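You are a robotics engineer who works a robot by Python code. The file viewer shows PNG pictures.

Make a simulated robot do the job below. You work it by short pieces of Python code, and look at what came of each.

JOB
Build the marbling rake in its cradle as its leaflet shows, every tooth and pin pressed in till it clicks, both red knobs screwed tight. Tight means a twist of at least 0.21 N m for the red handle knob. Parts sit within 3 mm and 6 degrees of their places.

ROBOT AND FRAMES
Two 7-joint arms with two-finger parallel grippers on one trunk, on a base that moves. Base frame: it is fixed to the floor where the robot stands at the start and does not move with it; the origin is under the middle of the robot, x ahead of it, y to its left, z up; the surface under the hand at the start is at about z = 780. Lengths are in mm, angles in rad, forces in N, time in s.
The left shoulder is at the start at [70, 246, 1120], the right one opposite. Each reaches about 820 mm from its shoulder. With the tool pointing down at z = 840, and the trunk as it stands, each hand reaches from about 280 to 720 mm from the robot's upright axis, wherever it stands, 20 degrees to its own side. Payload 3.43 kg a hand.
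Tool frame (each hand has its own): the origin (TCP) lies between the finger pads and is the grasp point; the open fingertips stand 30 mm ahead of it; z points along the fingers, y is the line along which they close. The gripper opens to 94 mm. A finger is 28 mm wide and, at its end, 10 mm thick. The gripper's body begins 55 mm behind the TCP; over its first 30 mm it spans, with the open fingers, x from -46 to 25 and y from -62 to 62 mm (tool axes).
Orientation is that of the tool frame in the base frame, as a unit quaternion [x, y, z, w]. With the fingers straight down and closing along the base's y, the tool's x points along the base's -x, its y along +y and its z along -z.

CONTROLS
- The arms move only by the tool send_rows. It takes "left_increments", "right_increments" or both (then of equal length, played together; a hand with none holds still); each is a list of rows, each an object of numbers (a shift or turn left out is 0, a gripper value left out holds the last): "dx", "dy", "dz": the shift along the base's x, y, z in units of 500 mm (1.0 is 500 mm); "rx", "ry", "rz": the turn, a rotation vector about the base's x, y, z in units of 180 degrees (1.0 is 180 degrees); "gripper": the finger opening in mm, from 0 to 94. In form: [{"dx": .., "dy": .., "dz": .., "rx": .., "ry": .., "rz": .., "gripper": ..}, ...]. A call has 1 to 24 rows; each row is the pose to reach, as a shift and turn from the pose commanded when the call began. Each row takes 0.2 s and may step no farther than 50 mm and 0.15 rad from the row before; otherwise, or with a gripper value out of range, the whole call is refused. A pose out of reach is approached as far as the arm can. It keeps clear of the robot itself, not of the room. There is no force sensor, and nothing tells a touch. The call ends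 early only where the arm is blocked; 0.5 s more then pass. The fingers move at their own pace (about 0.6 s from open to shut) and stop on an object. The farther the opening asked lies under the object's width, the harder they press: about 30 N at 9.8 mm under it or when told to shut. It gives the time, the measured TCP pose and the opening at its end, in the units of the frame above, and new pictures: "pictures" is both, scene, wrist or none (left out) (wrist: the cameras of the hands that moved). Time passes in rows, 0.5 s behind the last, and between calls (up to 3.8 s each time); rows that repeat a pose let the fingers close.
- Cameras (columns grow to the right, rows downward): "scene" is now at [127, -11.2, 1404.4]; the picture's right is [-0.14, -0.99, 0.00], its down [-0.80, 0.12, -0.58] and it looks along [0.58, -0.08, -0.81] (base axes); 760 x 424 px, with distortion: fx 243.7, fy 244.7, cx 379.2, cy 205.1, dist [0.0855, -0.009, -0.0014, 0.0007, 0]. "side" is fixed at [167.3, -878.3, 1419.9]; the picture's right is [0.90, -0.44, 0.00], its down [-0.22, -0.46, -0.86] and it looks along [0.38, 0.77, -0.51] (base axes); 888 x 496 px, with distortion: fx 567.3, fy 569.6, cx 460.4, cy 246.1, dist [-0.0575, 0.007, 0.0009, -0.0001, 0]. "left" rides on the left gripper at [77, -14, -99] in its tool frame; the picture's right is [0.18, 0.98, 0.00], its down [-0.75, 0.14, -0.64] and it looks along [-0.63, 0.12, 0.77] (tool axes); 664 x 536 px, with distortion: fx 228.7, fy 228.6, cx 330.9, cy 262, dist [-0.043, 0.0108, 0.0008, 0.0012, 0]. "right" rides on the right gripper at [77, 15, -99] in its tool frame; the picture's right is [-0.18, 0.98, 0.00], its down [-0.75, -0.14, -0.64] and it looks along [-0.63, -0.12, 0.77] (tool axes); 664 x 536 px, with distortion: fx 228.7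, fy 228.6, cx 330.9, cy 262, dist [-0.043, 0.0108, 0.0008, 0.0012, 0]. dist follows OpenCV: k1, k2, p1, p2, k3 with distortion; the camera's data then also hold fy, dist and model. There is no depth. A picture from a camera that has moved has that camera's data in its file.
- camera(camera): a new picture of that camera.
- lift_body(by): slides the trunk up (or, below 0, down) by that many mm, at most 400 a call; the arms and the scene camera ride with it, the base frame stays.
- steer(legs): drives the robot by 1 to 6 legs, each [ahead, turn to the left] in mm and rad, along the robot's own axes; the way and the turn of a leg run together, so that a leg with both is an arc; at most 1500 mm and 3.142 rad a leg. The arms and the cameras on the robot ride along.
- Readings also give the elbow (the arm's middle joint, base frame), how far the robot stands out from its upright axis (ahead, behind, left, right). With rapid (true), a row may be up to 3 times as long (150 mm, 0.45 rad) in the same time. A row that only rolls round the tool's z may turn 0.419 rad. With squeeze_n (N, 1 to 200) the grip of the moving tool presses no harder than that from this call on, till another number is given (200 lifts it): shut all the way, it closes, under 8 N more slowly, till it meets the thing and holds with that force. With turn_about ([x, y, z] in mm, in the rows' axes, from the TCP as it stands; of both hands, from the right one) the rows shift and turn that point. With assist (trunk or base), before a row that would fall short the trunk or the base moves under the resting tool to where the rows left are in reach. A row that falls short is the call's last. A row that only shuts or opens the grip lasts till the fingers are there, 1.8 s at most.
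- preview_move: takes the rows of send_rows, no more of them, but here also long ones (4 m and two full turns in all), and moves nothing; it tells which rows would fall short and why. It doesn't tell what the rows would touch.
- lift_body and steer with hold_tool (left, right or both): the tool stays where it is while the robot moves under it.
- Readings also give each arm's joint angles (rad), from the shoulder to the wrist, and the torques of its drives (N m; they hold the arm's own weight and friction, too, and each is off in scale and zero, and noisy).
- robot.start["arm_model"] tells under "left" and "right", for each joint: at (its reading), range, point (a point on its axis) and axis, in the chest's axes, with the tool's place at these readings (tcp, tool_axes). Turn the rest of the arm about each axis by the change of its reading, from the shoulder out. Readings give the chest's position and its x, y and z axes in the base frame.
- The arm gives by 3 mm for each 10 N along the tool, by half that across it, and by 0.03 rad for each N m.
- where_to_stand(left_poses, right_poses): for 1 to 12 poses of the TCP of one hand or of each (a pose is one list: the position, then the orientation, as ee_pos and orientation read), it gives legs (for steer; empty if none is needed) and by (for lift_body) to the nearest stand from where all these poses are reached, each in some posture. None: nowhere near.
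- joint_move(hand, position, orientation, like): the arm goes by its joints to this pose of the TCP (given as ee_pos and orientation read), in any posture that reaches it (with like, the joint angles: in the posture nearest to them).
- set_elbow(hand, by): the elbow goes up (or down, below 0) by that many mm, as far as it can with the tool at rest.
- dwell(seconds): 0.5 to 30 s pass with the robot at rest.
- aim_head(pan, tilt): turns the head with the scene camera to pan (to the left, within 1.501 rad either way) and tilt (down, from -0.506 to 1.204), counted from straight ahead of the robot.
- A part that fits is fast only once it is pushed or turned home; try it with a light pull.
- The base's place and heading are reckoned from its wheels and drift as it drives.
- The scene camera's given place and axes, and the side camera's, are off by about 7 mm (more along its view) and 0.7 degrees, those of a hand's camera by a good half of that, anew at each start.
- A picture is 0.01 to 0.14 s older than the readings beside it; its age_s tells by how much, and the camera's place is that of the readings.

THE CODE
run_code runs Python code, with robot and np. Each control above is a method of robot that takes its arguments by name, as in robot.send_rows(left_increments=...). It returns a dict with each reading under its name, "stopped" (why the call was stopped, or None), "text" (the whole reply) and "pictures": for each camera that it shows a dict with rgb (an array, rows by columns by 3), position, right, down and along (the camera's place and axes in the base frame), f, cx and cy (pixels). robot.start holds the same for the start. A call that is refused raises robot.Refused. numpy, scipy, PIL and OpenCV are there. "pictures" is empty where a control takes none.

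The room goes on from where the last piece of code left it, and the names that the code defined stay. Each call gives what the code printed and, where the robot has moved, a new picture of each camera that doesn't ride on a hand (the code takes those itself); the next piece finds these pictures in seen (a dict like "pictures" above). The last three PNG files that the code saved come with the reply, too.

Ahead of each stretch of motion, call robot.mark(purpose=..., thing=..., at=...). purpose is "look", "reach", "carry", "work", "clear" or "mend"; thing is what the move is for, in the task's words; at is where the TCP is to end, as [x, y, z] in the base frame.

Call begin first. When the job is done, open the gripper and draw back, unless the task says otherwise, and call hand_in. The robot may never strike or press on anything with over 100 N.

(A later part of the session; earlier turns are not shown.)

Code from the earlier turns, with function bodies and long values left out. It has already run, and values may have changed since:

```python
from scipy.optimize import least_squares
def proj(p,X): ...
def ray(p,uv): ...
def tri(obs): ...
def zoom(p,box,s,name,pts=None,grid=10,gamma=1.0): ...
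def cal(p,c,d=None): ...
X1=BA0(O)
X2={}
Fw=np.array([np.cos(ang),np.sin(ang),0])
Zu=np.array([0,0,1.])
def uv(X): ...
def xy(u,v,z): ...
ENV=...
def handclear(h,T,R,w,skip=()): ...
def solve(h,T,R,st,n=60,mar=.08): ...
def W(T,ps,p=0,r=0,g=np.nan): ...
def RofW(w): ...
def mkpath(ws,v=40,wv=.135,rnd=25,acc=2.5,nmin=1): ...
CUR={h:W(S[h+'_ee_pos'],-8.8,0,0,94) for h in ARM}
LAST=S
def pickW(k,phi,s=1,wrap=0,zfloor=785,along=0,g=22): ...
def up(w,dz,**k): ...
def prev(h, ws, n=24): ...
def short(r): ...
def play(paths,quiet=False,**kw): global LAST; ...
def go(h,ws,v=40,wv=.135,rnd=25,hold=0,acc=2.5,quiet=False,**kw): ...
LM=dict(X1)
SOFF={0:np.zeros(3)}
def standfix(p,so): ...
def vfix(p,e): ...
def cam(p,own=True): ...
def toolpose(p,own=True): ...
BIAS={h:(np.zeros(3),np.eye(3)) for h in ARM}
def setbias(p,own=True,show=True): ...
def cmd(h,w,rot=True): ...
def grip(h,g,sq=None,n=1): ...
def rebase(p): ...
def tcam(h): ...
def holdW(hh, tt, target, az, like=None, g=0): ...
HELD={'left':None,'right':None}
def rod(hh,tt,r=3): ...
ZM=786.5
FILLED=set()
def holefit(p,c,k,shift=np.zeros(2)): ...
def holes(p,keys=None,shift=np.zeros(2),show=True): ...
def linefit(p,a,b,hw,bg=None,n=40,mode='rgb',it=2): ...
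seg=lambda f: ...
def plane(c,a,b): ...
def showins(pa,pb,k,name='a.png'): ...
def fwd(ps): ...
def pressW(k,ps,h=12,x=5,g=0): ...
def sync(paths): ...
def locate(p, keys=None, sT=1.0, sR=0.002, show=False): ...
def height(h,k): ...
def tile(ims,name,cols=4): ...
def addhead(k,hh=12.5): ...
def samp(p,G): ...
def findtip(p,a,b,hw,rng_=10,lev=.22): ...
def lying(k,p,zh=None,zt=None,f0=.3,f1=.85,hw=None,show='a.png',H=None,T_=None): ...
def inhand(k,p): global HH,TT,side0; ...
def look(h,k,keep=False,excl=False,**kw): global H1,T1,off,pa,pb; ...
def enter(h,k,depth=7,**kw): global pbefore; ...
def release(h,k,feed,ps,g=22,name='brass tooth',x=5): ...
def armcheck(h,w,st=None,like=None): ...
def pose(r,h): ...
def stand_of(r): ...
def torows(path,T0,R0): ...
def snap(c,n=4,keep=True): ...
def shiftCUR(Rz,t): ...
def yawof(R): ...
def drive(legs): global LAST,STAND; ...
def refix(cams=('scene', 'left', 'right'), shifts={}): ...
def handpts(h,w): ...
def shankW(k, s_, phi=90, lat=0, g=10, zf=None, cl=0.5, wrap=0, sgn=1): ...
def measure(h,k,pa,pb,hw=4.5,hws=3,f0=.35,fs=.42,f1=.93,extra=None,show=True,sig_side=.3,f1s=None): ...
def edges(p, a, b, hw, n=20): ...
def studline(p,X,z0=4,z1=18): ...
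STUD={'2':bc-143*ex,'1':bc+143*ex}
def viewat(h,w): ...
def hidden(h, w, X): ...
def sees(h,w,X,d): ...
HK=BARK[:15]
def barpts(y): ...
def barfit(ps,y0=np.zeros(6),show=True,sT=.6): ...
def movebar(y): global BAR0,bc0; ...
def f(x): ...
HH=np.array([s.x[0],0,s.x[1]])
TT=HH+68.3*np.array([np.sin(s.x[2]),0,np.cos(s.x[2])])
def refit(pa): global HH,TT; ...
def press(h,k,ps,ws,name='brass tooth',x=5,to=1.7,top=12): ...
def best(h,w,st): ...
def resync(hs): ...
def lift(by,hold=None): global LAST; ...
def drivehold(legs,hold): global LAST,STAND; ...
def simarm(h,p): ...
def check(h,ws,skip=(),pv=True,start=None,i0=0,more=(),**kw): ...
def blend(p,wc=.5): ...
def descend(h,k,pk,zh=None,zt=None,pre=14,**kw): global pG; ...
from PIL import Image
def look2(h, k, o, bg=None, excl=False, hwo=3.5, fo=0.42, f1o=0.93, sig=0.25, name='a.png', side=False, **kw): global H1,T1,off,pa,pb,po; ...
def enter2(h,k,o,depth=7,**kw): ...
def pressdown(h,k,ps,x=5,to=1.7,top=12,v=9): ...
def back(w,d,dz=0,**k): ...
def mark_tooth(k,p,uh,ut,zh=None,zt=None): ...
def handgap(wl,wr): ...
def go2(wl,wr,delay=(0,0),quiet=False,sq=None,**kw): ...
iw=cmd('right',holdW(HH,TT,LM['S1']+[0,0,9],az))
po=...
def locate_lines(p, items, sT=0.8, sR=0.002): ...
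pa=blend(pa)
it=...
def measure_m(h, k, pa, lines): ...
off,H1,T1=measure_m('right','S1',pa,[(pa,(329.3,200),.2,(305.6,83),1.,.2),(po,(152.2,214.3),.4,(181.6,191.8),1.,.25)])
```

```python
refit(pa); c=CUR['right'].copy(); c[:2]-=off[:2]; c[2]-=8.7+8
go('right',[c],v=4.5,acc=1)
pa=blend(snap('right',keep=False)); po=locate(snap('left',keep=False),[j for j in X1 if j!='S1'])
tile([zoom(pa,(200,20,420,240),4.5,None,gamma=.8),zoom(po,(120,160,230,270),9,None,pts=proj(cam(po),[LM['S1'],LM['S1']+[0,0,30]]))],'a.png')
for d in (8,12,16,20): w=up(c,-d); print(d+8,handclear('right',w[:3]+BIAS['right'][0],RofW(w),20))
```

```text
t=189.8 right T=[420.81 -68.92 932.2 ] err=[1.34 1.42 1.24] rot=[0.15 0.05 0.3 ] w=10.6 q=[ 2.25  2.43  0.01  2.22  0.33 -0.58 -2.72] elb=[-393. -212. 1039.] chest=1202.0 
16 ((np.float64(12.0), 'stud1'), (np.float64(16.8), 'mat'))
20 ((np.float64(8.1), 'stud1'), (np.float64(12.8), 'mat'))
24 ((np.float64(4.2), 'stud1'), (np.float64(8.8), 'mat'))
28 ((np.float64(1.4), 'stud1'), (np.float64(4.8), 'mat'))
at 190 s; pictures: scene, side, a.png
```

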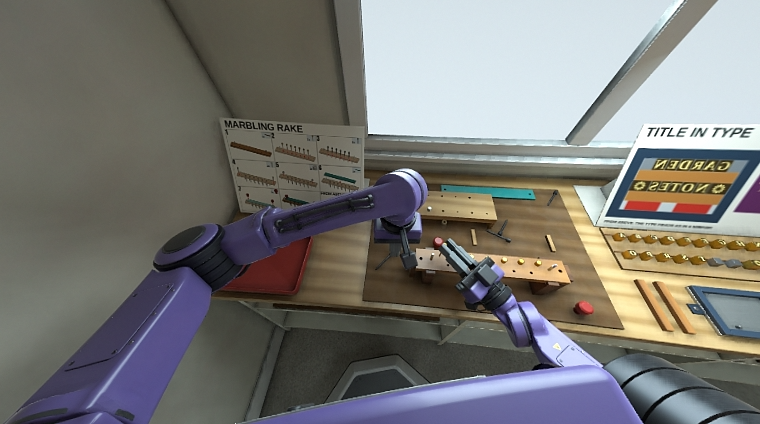

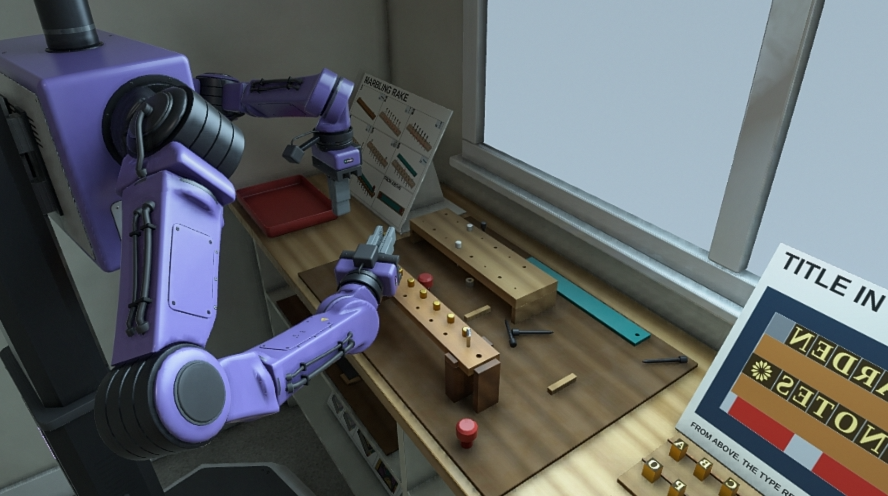

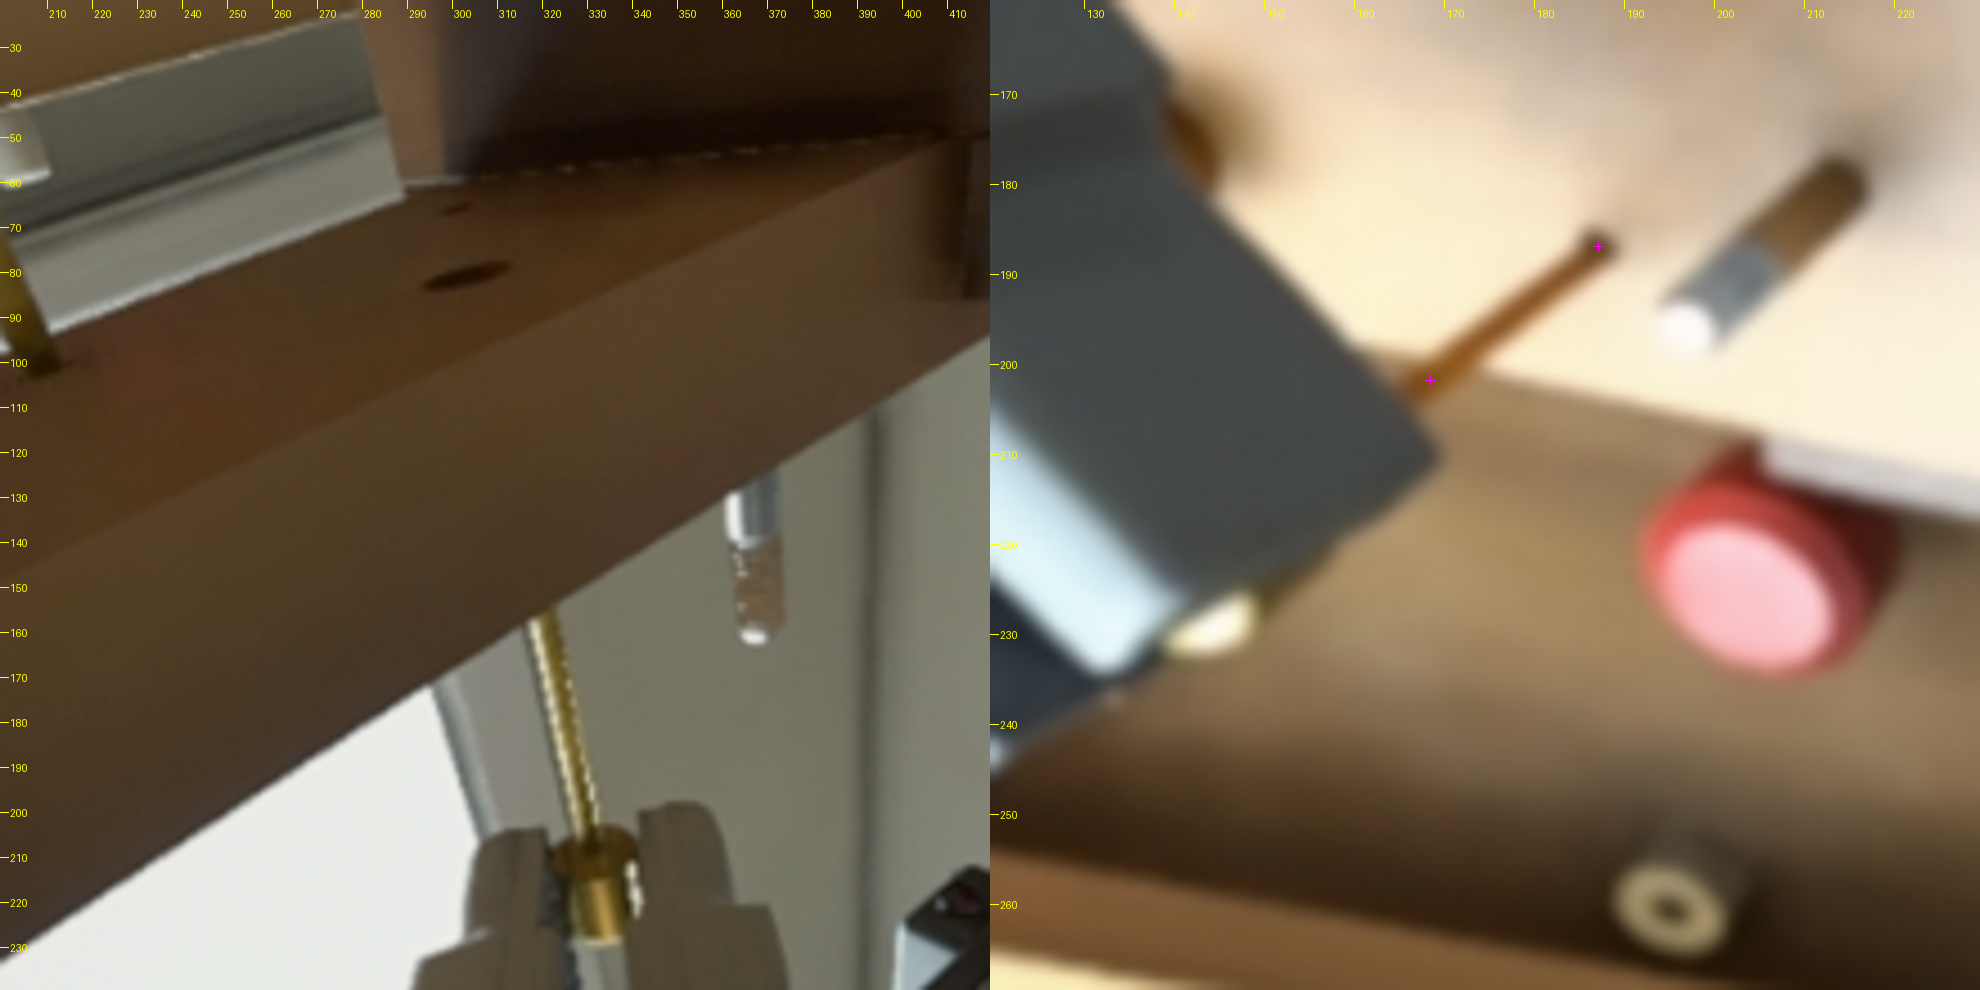

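```python
c=up(CUR['right'],-14); p=mkpath([CUR['right'],c],v=8,acc=1); play({'right':np.vstack([p,p[-1:]])},quiet=True); grip('right',22); HELD['right']=None; FILLED.add('S1')
pa=blend(snap('right',keep=False)); po=locate(snap('left',keep=False))
tile([zoom(pa,(200,20,420,260),4.1,None,gamma=.8),zoom(po,(120,160,230,270),9,None,pts=proj(cam(po),[LM['S1'],LM['S1']+[0,0,50]]))],'a.png'); Image.fromarray(pa['rgb']).resize((1328,1072),Image.LANCZOS).save('b.png')
```

```text
t=191.4 right T=[419.62 -69.74 919.  ] err=[0.15 0.6  2.04] rot=[0.16 0.06 0.16] w=21.7 q=[ 2.27  2.44 -0.02  2.17  0.33 -0.62 -2.72] elb=[-389. -210. 1038.] chest=1202.0
at 191 s; pictures: scene, side, a.png, b.png
```

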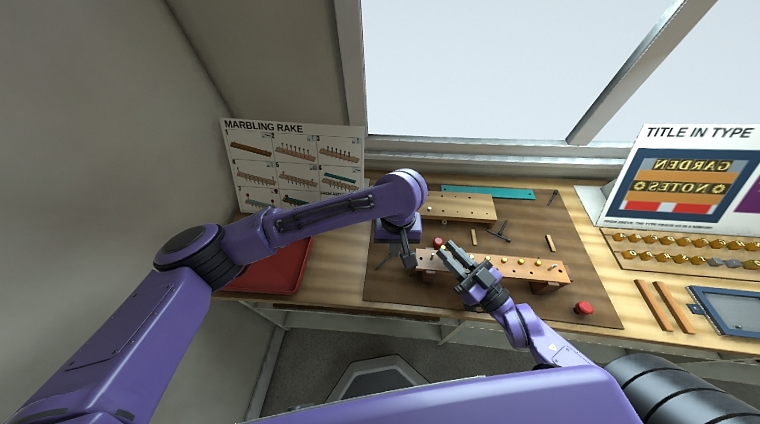

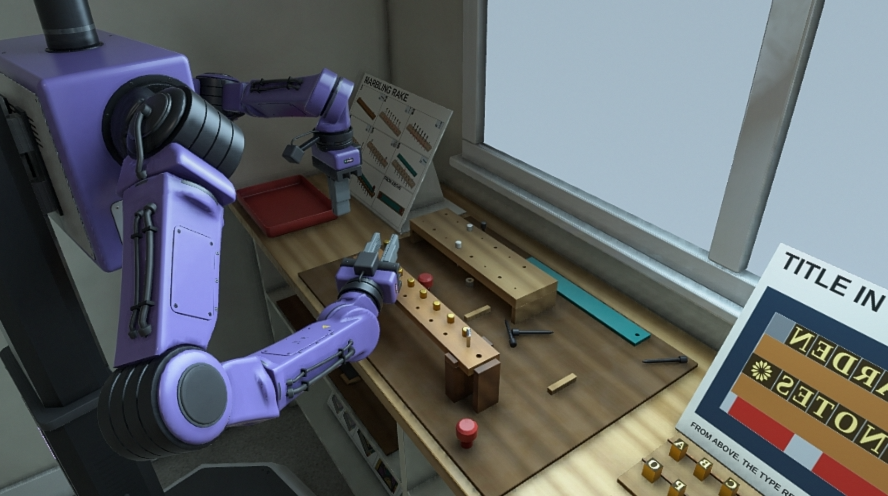

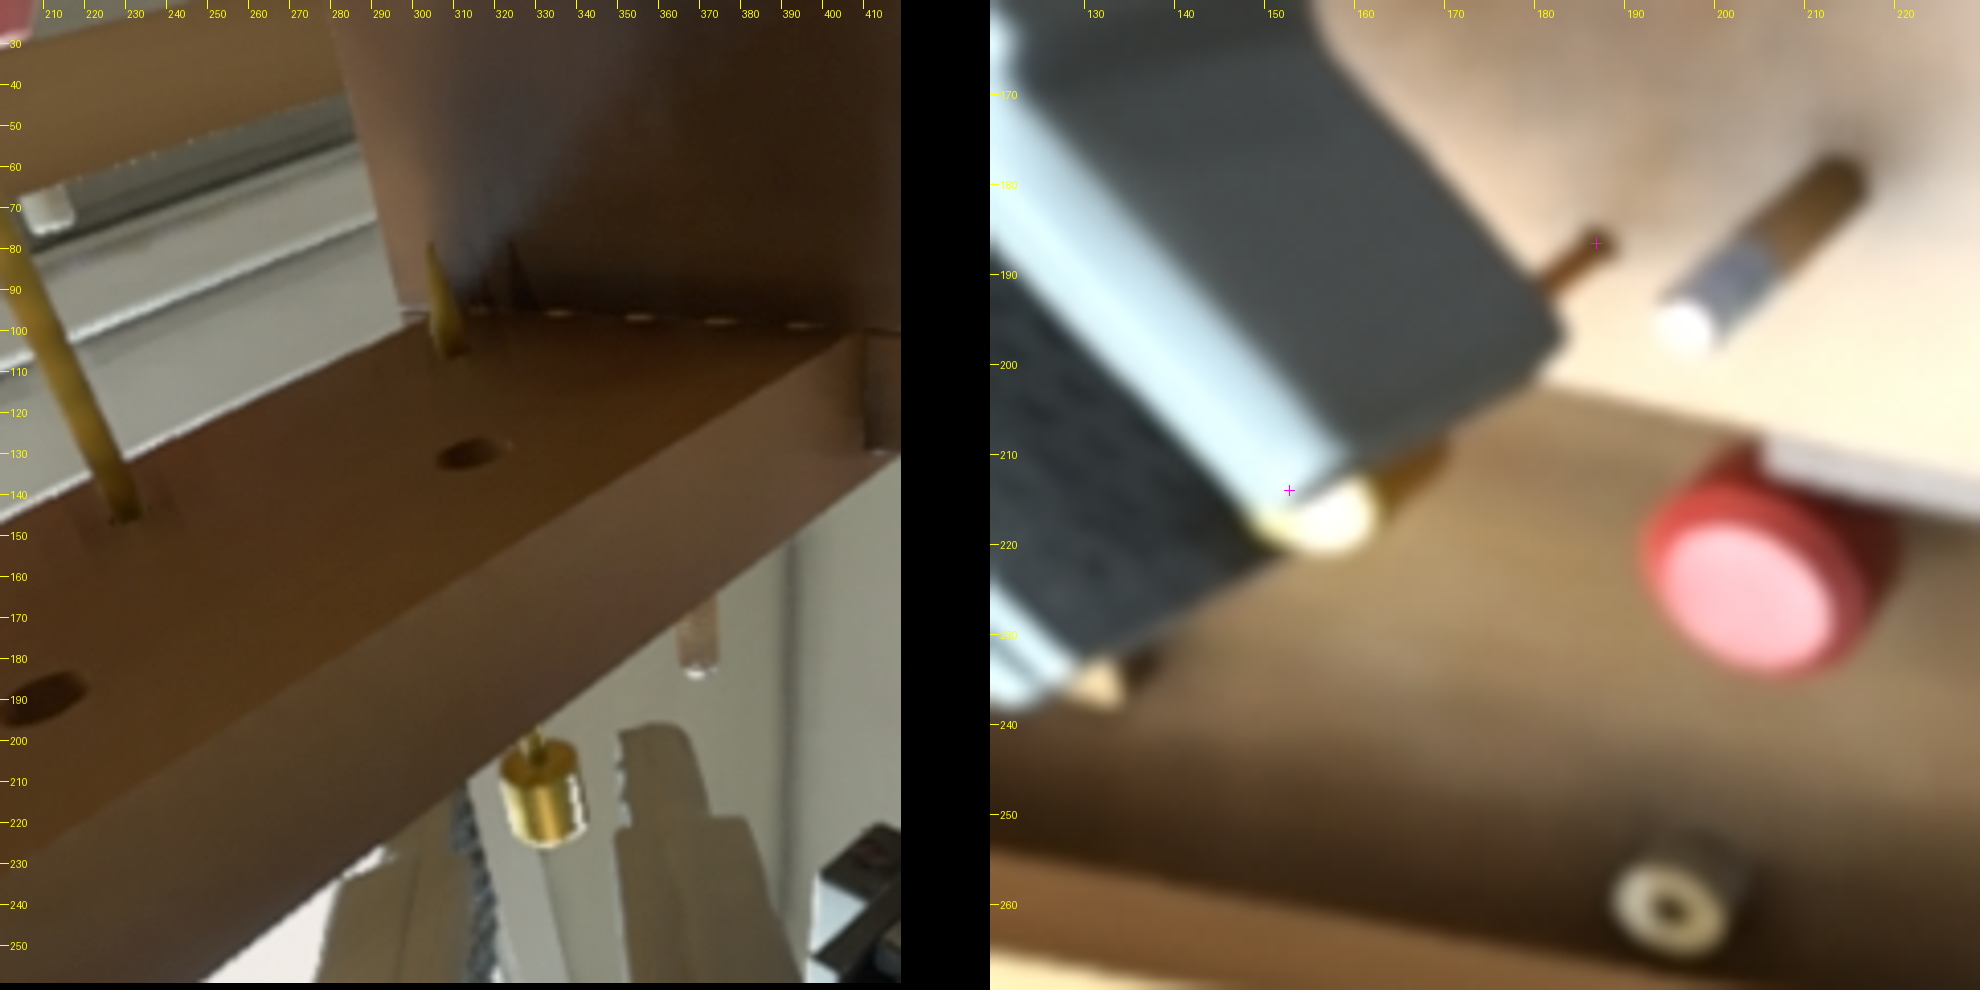

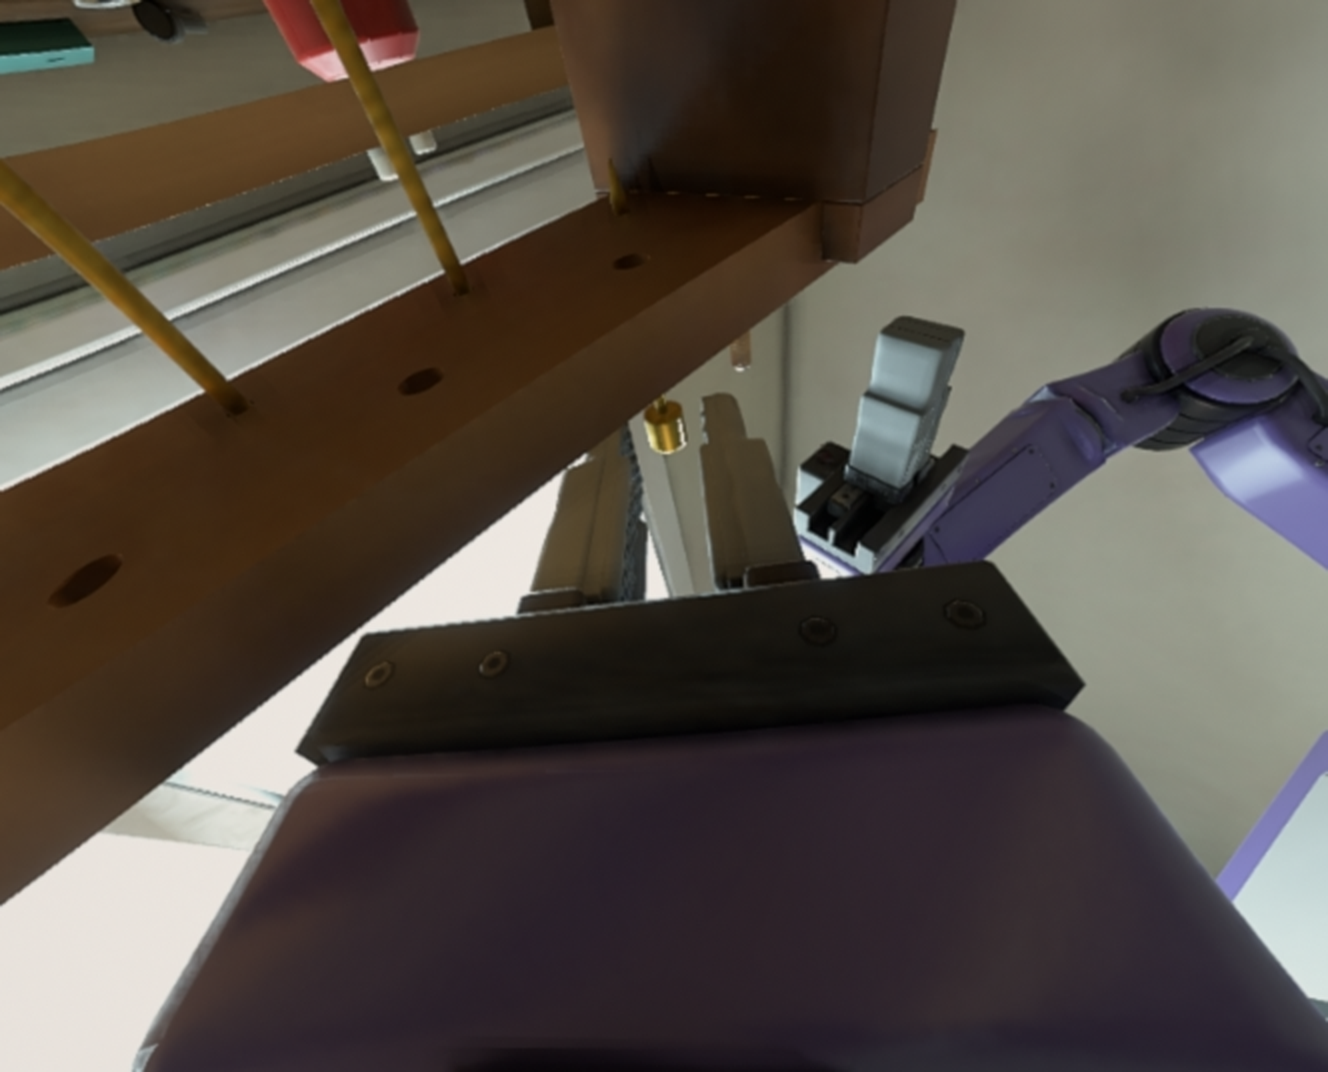

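```python
setbias(po)
c=CUR['right']; pk=pickW('K2',70,wrap=1,zfloor=ZM,g=22); pre=cmd('right',up(pk,40)); print(pk,handclear('right',pk[:3],RofW(pk),22))
ws=[up(c,50),W(xy(0,100,1012),45,98,0,22),W(xy(95,70,1015),58,85,0,22),W(xy(120,10,985),90,30,0,22),W(xy(120,-90,925),200,-10,0,22),up(pre,25),pre]
ENV['tmp']=tuple(np.repeat(uv(LM['S1']),2)+[-6,6,-6,6,0,51])
ok=check('right',ws,i0=2,more=[pk])
pw=cmd('left',pressW('S1',8,58)); wl=[up(pw,14),pw]; ok2=check('left',wl,more=[pressW('S1',8,2)]); del ENV['tmp']
e=pressW('S1',8,12); print(handclear('left',e[:3],RofW(e),0))
if ok and ok2:
    robot.mark(purpose='work',thing='brass tooth: press in till it clicks',at=pressW('S1',8,12)[:3].tolist())
    n=len(mkpath([c]+ws)); print(n)
    go2(wl,ws,delay=(n-8,0))
    pl=locate(snap('left',keep=False),HK); setbias(pl)
    pK=blend(snap('right',keep=False)); u=proj(cam(pK),[X2[k] for k in('K2h','K2t','K3h','K3t')])
    tile([zoom(pl,(260,130,420,280),5,None),zoom(pK,(260,100,440,270),5,None,pts=u,gamma=.7)],'a.png')
```

```text
bias [-1.68 -1.3   0.18] [0.1  0.19 0.08] true-reading [ 0.06  0.15 -0.12]
[ 579.71 -255.15  819.98  240.93  -20.      0.     22.  ] ((np.float64(32.7), 'rack'), (np.float64(19.7), 'cr2'))
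37 rows; fingers 33.5 rack @35; body 31.7 hS4 @5 arm 61 q [ 2.94  2.54  0.42  2.03 -1.4  -2.29 -2.97] False row 22, 23, 24 (row 22: joint 5 at its end (1 is at the shoulder); short by 4.0 mm and 1.501 rad; another posture of the arm 
6 rows; fingers 6.8 tmp @5; body 91.8 tmp @5 arm 172 q [ 1.21 -0.36  1.78  1.12 -1.3  -2.11  2.04] True OK
((np.float64(5.2), 'stud1'), (np.float64(65.1), 'stud1'))
at 191 s; pictures: scene, side
```

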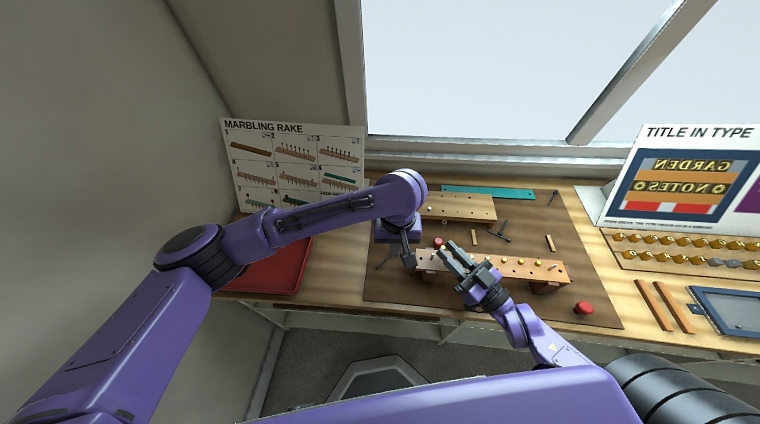

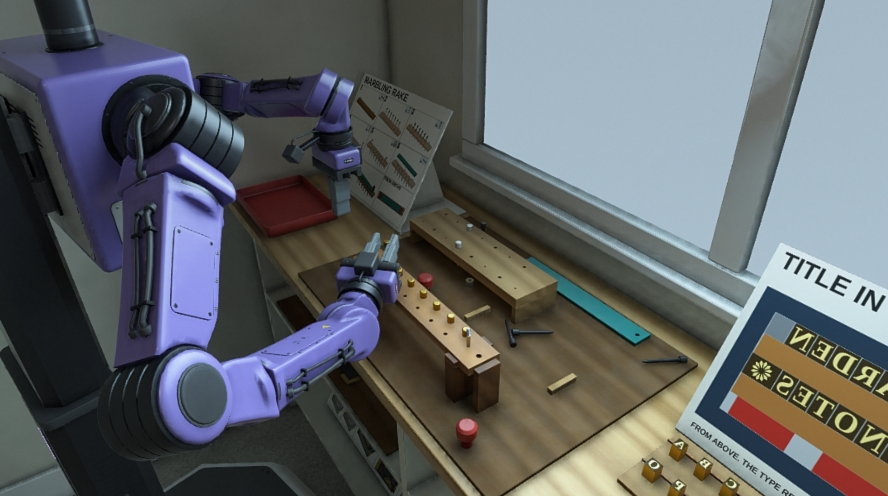

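```python
st=stand_of(LAST)
base=[up(c,50),W(xy(0,100,1012),45,98,0,22),W(xy(95,70,1015),58,85,0,22)]
for phi in (65,75,88):
    pk=pickW('K2',phi,wrap=1,zfloor=ZM,g=22); q,d=solve('right',pk[:3],RofW(pk),st,200); m=(q[:,5]<0)&(q[:,2]>0)&(q[:,4]<0)&(q[:,1]>0)
    print(phi,q[m][np.argsort(q[m][:,0])][::max(1,m.sum()//5)])
    for mids in ([W(xy(120,10,985),90,30,0,22),W(xy(120,-90,925),200,-10,0,22)],[W(xy(125,10,985),62,30,0,22),W(xy(125,-50,950),100,0,0,22),W(xy(120,-90,925),200,phi-90,0,22)]):
        print(prev('right',base+mids+[up(pk,40),pk])['text'][:330])
pk=pickW('K3',88,zfloor=ZM,g=22); print(short(prev('right',base+[W(xy(125,10,985),70,30,0,22),up(pk,80),pk])))
```

```text
65 [[ 0.11  1.5   2.49  1.67 -1.09 -0.84  2.44]
 [ 0.11  1.5   2.49  1.67 -1.09 -0.84  2.44]
 [ 0.31  1.52  2.27  1.67 -1.07 -0.82  2.43]
 [ 0.71  1.53  1.86  1.67 -1.05 -0.8   2.41]
 [ 2.16  1.45  0.31  1.67 -0.91 -0.68  2.31]
 [ 2.89  2.28  0.23  1.67 -1.46 -1.53  2.64]]
right hand would fall short: row 22, 23, 24 (row 22: joint 5 at its end (1 is at the shoulder); short by 3.0 mm and 1.449 rad; another posture of the arm reaches the last pose; with assist the robot looks for a place from which the rows are in reach)
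right hand would fall short: row 22, 23, 24 (row 22: joint 3, 5 at its end (1 is at the shoulder); short by 5.0 mm and 1.274 rad; another posture of the arm reaches the last pose; with assist the robot looks for a place from which the rows are in reach)
75 [[ 0.21  1.41  2.49  1.68 -1.31 -1.1   2.75]
 [ 0.21  1.41  2.49  1.68 -1.31 -1.1   2.75]
 [ 0.71  1.46  1.93  1.68 -1.26 -1.02  2.72]
 [ 1.75  1.43  0.8   1.68 -1.18 -0.89  2.67]
 [ 2.21  1.21  0.16  1.68 -0.94 -0.65  2.5 ]]
right hand would fall short: row 22, 23, 24 (row 22: joint 5 at its end (1 is at the shoulder); short by 2.0 mm and 1.588 rad; another posture of the arm reaches the last pose; with assist the robot looks for a place from which the rows are in reach)
right hand would fall short: row 22, 23, 24 (row 22: joint 5 at its end (1 is at the shoulder); short by 6.0 mm and 1.606 rad; another posture of the arm reaches the last pose; with assist the robot looks for a place from which the rows are in reach)
88 [[ 1.85  1.26  0.65  1.65 -1.23 -1.04  2.92]
 [ 1.85  1.26  0.65  1.65 -1.23 -1.04  2.92]
 [ 1.85  1.26  0.65  1.65 -1.23 -1.04  2.92]
 [ 1.98  1.19  0.48  1.66 -1.17 -0.96  2.89]
 [ 2.14  0.95  0.13  1.66 -0.93 -0.7   2.71]
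 [ 2.15  0.9   0.08  1.66 -0.86 -0.66  2.66]]
right hand would fall short: row 22, 23, 24 (row 22: joint 5 at its end (1 is at the shoulder); short by 3.0 mm and 1.71 rad; another posture of the arm reaches the last pose; with assist the robot looks for a place from which the rows are in reach)
right hand would fall short: row 22, 23, 24 (row 22: joint 5 at its end (1 is at the shoulder); short by 7.0 mm and 1.78 rad; another posture of the arm reaches the last pose; with assist the robot looks for a place from which the rows are in reach)
OK
at 191 s; pictures: scene, side
```

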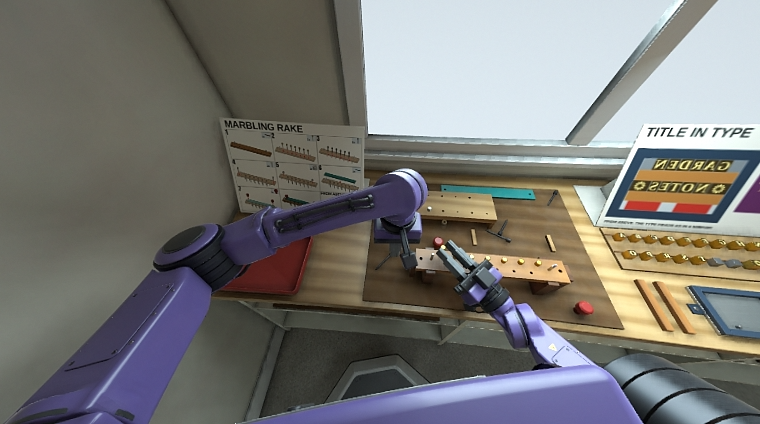

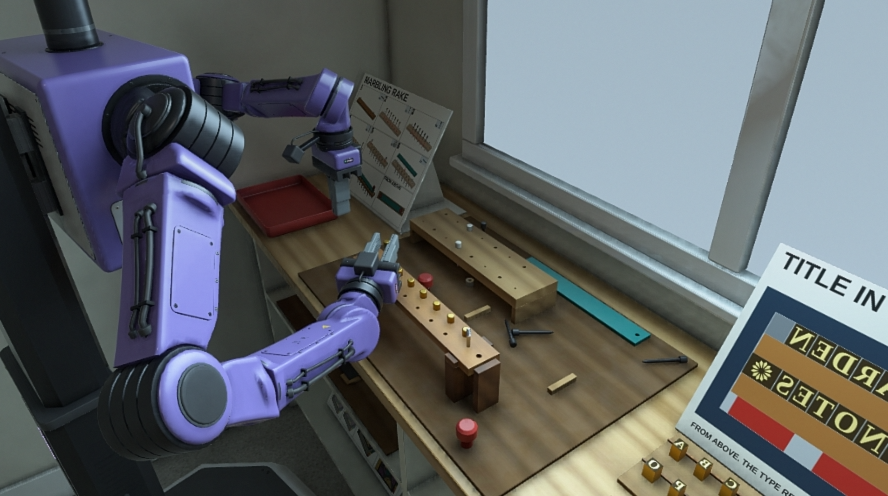

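```python
pk=pickW('K2',68,wrap=0,zfloor=ZM,g=22); pre=cmd('right',up(pk,40)); print(pk,handclear('right',pk[:3],RofW(pk),22))
ws=base+[W(xy(130,0,985),50,30,0,22),W(xy(125,-70,940),-30,0,0,22),up(pre,30,ps=-112),pre]
ENV['tmp']=tuple(np.repeat(uv(LM['S1']),2)+[-6,6,-6,6,0,51])
ok=check('right',ws,i0=2,more=[pk]); del ENV['tmp']
if ok and ok2:
    robot.mark(purpose='work',thing='brass tooth: press in till it clicks',at=pressW('S1',8,12)[:3].tolist())
    n=len(mkpath([c]+ws)); print(n)
    go2(wl,ws,delay=(n-12,0))
    pl=locate(snap('left',keep=False),HK); setbias(pl)
    pK=blend(snap('right',keep=False)); u=proj(cam(pK),[X2[k] for k in('K2h','K2t','K3h','K3t')])
    tile([zoom(pl,(260,130,420,280),5,None),zoom(pK,(260,100,440,270),5,None,pts=u,gamma=.7)],'a.png')
```

```text
[ 579.4  -255.98  820.06 -119.07  -22.      0.     22.  ] ((np.float64(32.8), 'rack'), (np.float64(17.5), 'cr2'))
38 rows; fingers 33.3 rack @36; body 31.4 hS4 @5 arm 61 q [ 0.42  1.58  2.23  1.75 -1.1  -0.93  2.58] True OK
38
gap 57.9
t=200.1 left T=[442.47 -45.8  959.  ] err=[-0.15 -0.14 -0.23] rot=[ 0.02 -0.05  0.07] w=0.1 q=[ 1.22 -0.36  1.77  1.13 -1.29 -2.11  2.05] elb=[-127.  418. 1114.] chest=1199.9 
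t=200.1 right T=[ 578.71 -255.53  860.7 ] err=[-0.59  1.13  2.48] rot=[ 0.36  0.3  -0.06] w=21.7 q=[ 0.85  1.59  1.81  1.76 -1.09 -0.95  2.59] elb=[-199. -272. 1190.] chest=1199.9 
bias [-0.78 -0.93 -0.43] [ 0.03 -0.04 -0.05] true-reading [-0.62 -0.79 -0.2 ]
at 200 s; pictures: scene, side, a.png
```

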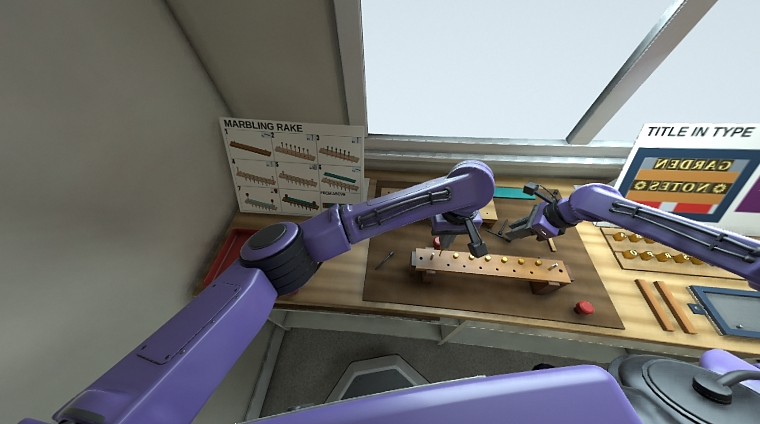

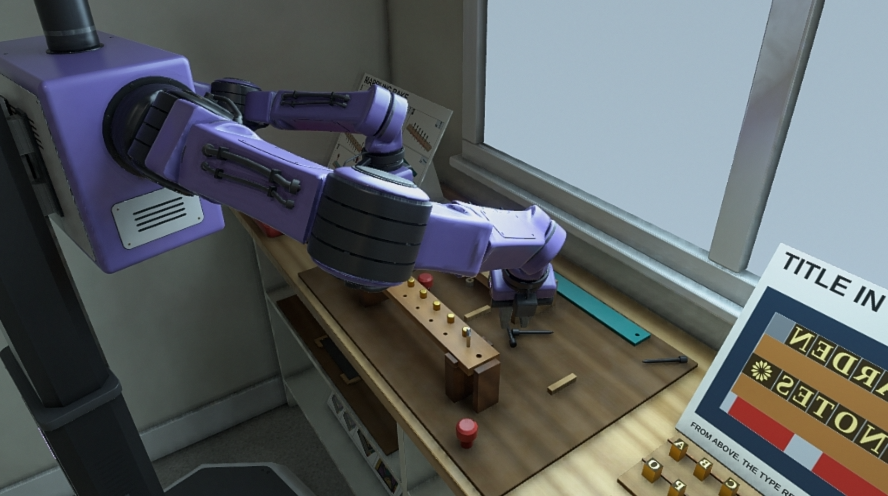

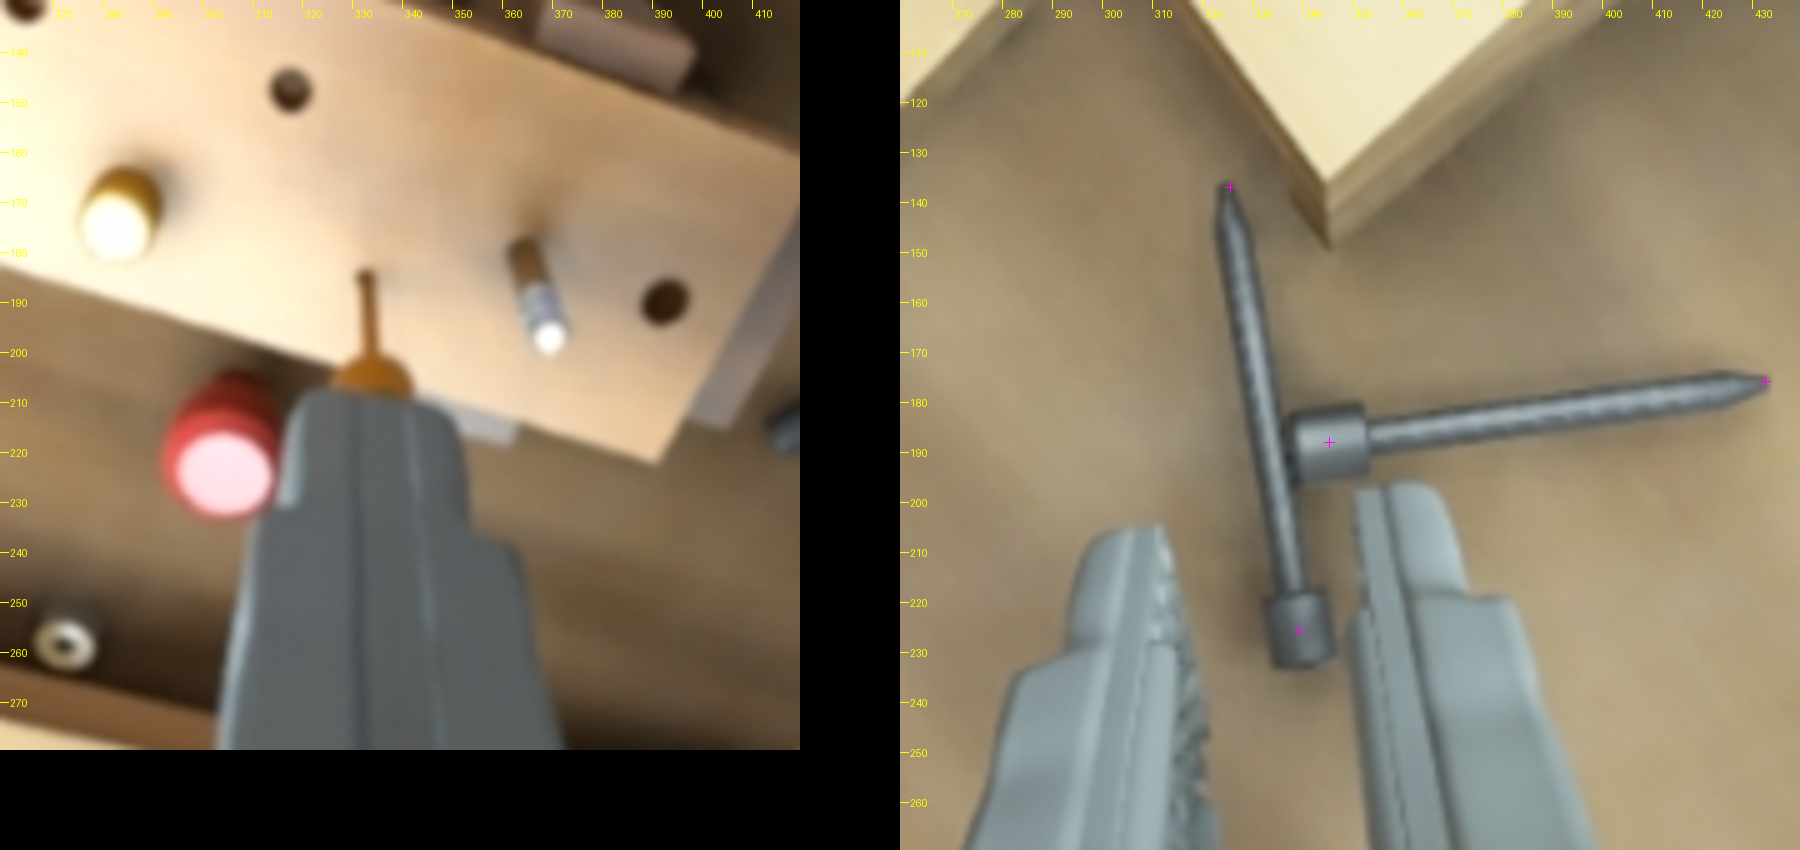

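```python
p=pressdown('left','S1',8,v=12)
zoom(p,(260,130,420,280),5,'a.png')
print(CUR['left'],BIAS['left'][0])
```

```text
cmd tip 2.13  seen tip 12.39  reading 12.7 n=5 tq [4.4, -0.57, 1.42, -1.21, 0.43, 0.29, 0.34]
[441.73 -46.03 903.55   8.     0.     0.     0.  ] [-0.78 -0.93 -0.43]
at 202 s; pictures: scene, side, a.png
```

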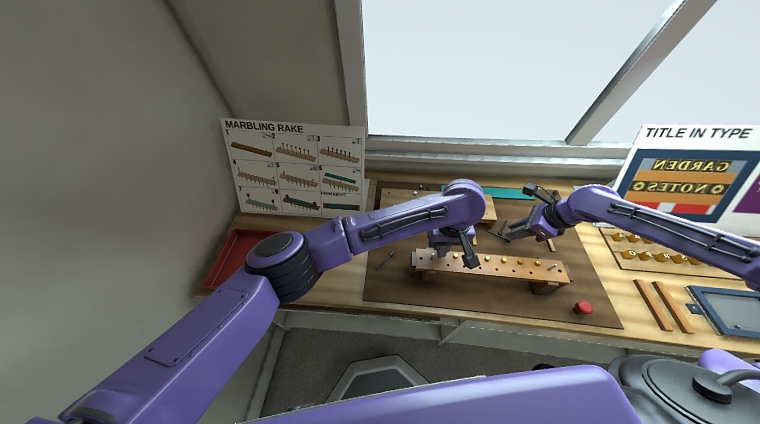

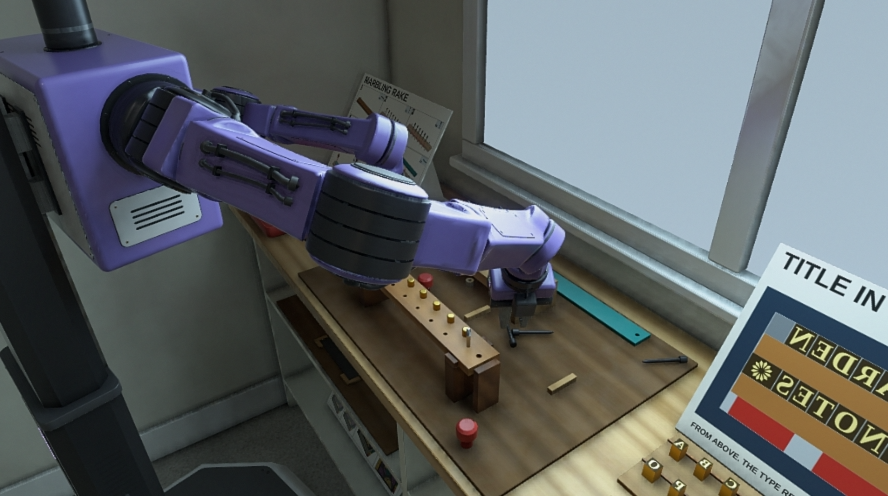

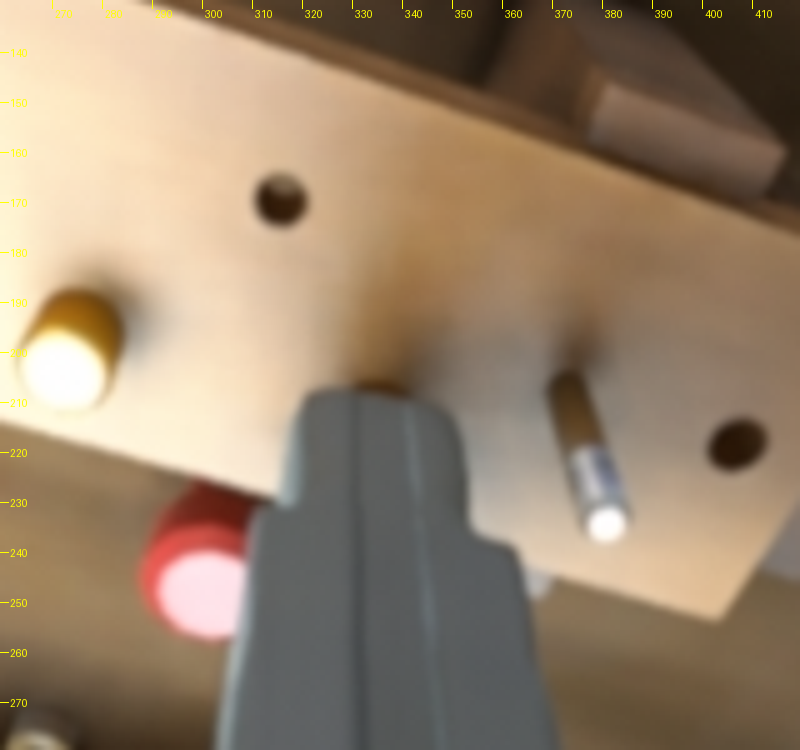

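```python
setbias(pK); mark_tooth('K2',pK,(339.5,225.4),(324.7,136.3)); mark_tooth('K3',pK,(345.3,188),(433.2,175.8))
pk=pickW('K2',68,wrap=0,zfloor=ZM-.3,g=22,along=1); c=cmd('right',pk); R=RofW(pk); print('K3 head in tool',R.T@(X2['K3h']-pk[:3]))
wl=[up(CUR['left'],42),W(xy(0,150,975),-5,0,0,18)]
if check('right',[up(c,14),c]) and check('left',wl,i0=2):
    robot.mark(purpose='reach',thing='black tooth',at=pk[:3].tolist())
    P={'left':mkpath([CUR['left']]+wl,v=30),'right':mkpath([CUR['right'],up(c,14),c],v=12,acc=1.5)}
    P['right']=np.vstack([[CUR['right']]*1,P['right']]); play(P)
    pG=blend(snap('right',keep=False)); T,R=toolpose(pG); print('in hand',R.T@(X2['K2h']-T),R.T@(X2['K2t']-T),LAST['right_joint torques'])
    zoom(pG,(280,100,460,270),6,'a.png',pts=proj(cam(pG),[X2[k] for k in('K2h','K2t','K3h','K3t')]),gamma=.7)
```

```text
bias [-0.14  0.56  2.29] [ 0.36  0.3  -0.06] true-reading [ 0.44 -0.56 -0.19]
K2 head moved [-0.11 -0.27] tip [-0.25  0.92] length 68.4
K3 head moved [-0.11  0.1 ] tip [ 0.53 -0.21] length 68.3
K3 head in tool [18.1   9.38 37.25]
4 rows; fingers 33.8 rack @0; body 16.1 cr2 @3 arm 69 q [ 0.81  1.5   1.77  1.66 -1.13 -0.85  2.5 ] True OK
6 rows; fingers 16.9 stud1 @2; body 101.9 stud1 @2 arm 143 q [ 1.24 -0.22  1.76  1.34 -1.19 -2.17  1.93] True OK
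t=204.2 left T=[416.7  -18.86 975.3 ] err=[-1.35 -2.1   0.3 ] rot=[ 0.23 -0.11  0.22] w=18.5 q=[ 1.27 -0.21  1.73  1.36 -1.17 -2.14  1.94] elb=[-121.  459. 1124.] chest=1202.2 
t=204.2 right T=[ 579.53 -257.72  820.9 ] err=[0.42 0.04 3.43] rot=[ 0.01 -0.11 -0.35] w=21.8 q=[ 0.83  1.52  1.76  1.68 -1.13 -0.85  2.51] elb=[-189. -264. 1175.] chest=1202.2 
in hand [-8.02 -0.92 27.2 ] [54.03 -1.29 55.02] [7.04, 10.99, 6.48, 0.31, 0.05, 0.03, 0.09]
at 204 s; pictures: scene, side, a.png
```

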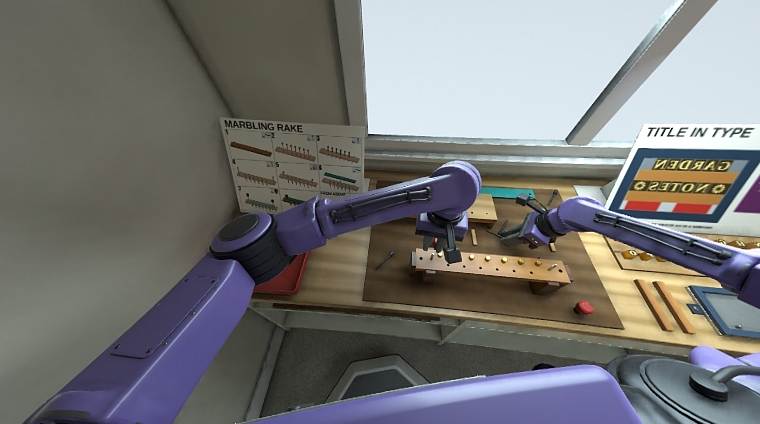

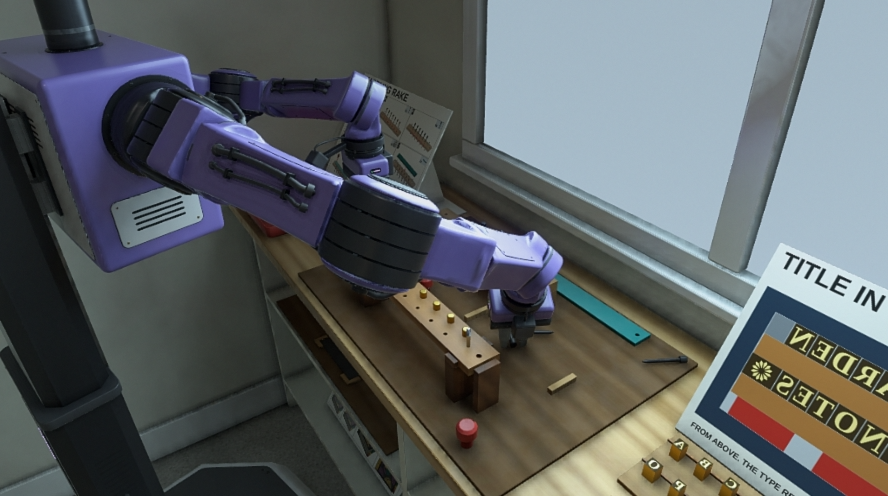

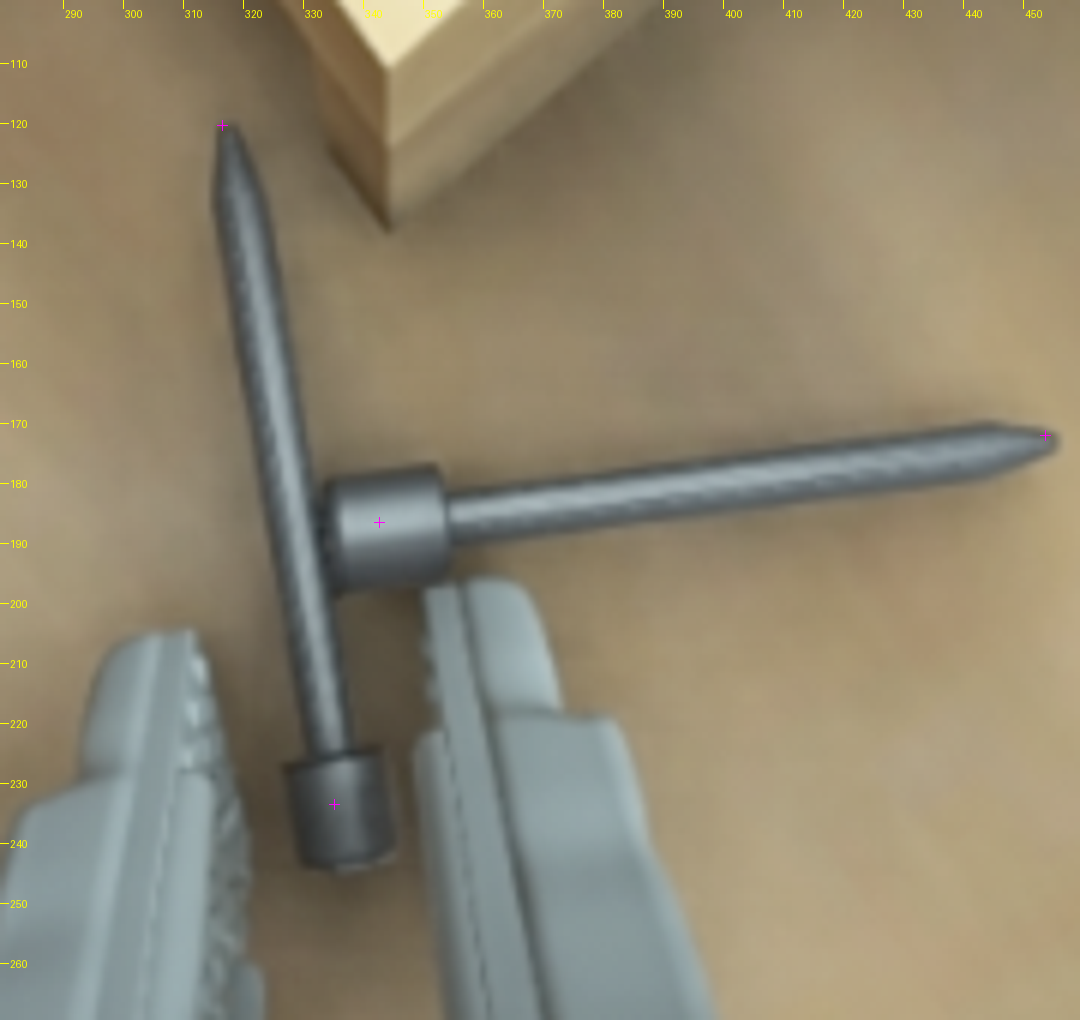

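```python
mark_tooth('K2',pG,(336.2,234.3),(317.6,120))
c=up(CUR['right'],-.5,g=0); play({'right':np.array([c])},squeeze_n=15); X2['K2h'][2]+=.5; X2['K2t'][2]+=.5
inhand('K2',pG)
p=snap('right',keep=False); T,R=toolpose(p); zoom(p,(280,100,460,270),6,'a.png',pts=proj(cam(p),[T+R@HH,T+R@TT]),gamma=.7)
c=CUR['right']
for az in (40,50,60):
    iw=cmd('right',holdW(HH,TT,LM['L5']+[0,0,9],az)); w1=up(c,25); w1[:3]-=Fw*3; w2=up(c,95,ps=-105)
    ws=[w1,w2,W(xy(90,-100,960),az-10,-5,0,0),up(iw,45),iw]; print(az); check('right',ws,i0=2,more=[up(iw,-37),up(iw,0),pressW('L5',az,60),pressW('L5',az,2)])
```

```text
K2 head moved [ 0.35 -0.71] tip [ 0.68 -0.11] length 68.7
t=205.2 right T=[ 579.43 -257.83  820.9 ] err=[ 0.32 -0.06  3.93] rot=[0.17 0.09 0.21] w=10.8 q=[ 0.83  1.52  1.75  1.68 -1.12 -0.85  2.5 ] elb=[-189. -264. 1175.] chest=1202.2 
in hand [-8.34  0.   26.53] [53.71  0.   54.34] angle 65.8583225833631
40
33 rows; fingers 39.0 rack @2; body 59.1 hS7 @2 held [4, 7, 17, 42, 50, 58, 65, 65, 56, 48, 41, 36, 33, 29, 26, 25, 26, 27, 27, 29, 31, 28, 22, 19, 20, 22, 21, 24, 30, 38, 32, 15, 7] arm 74 q [ 1.53  2.5   0.92  2.37 -0.36 -0.51 -1.68] True OK
50
35 rows; fingers 38.3 rack @2; body 56.1 stud2 @34 held [4, 7, 16, 41, 49, 57, 64, 66, 58, 50, 43, 37, 33, 30, 27, 25, 25, 27, 26, 27, 29, 32, 35, 30, 24, 20, 19, 23, 22, 24, 30, 38, 32, 14, 7] arm 74 q [ 1.72  2.52  0.91  2.26 -0.53 -0.83 -1.39] True OK
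60
36 rows; fingers 38.5 rack @2; body 50.2 stud2 @35 held [4, 7, 17, 41, 49, 57, 63, 66, 57, 49, 42, 37, 33, 30, 26, 24, 25, 26, 25, 27, 29, 32, 37, 41, 36, 29, 23, 20, 21, 23, 24, 29, 38, 32, 14, 7] arm 74 q [ 1.65  2.35  0.97  2.16 -0.32 -0.96 -1.51] True OK
at 205 s; pictures: scene, side, a.png
```

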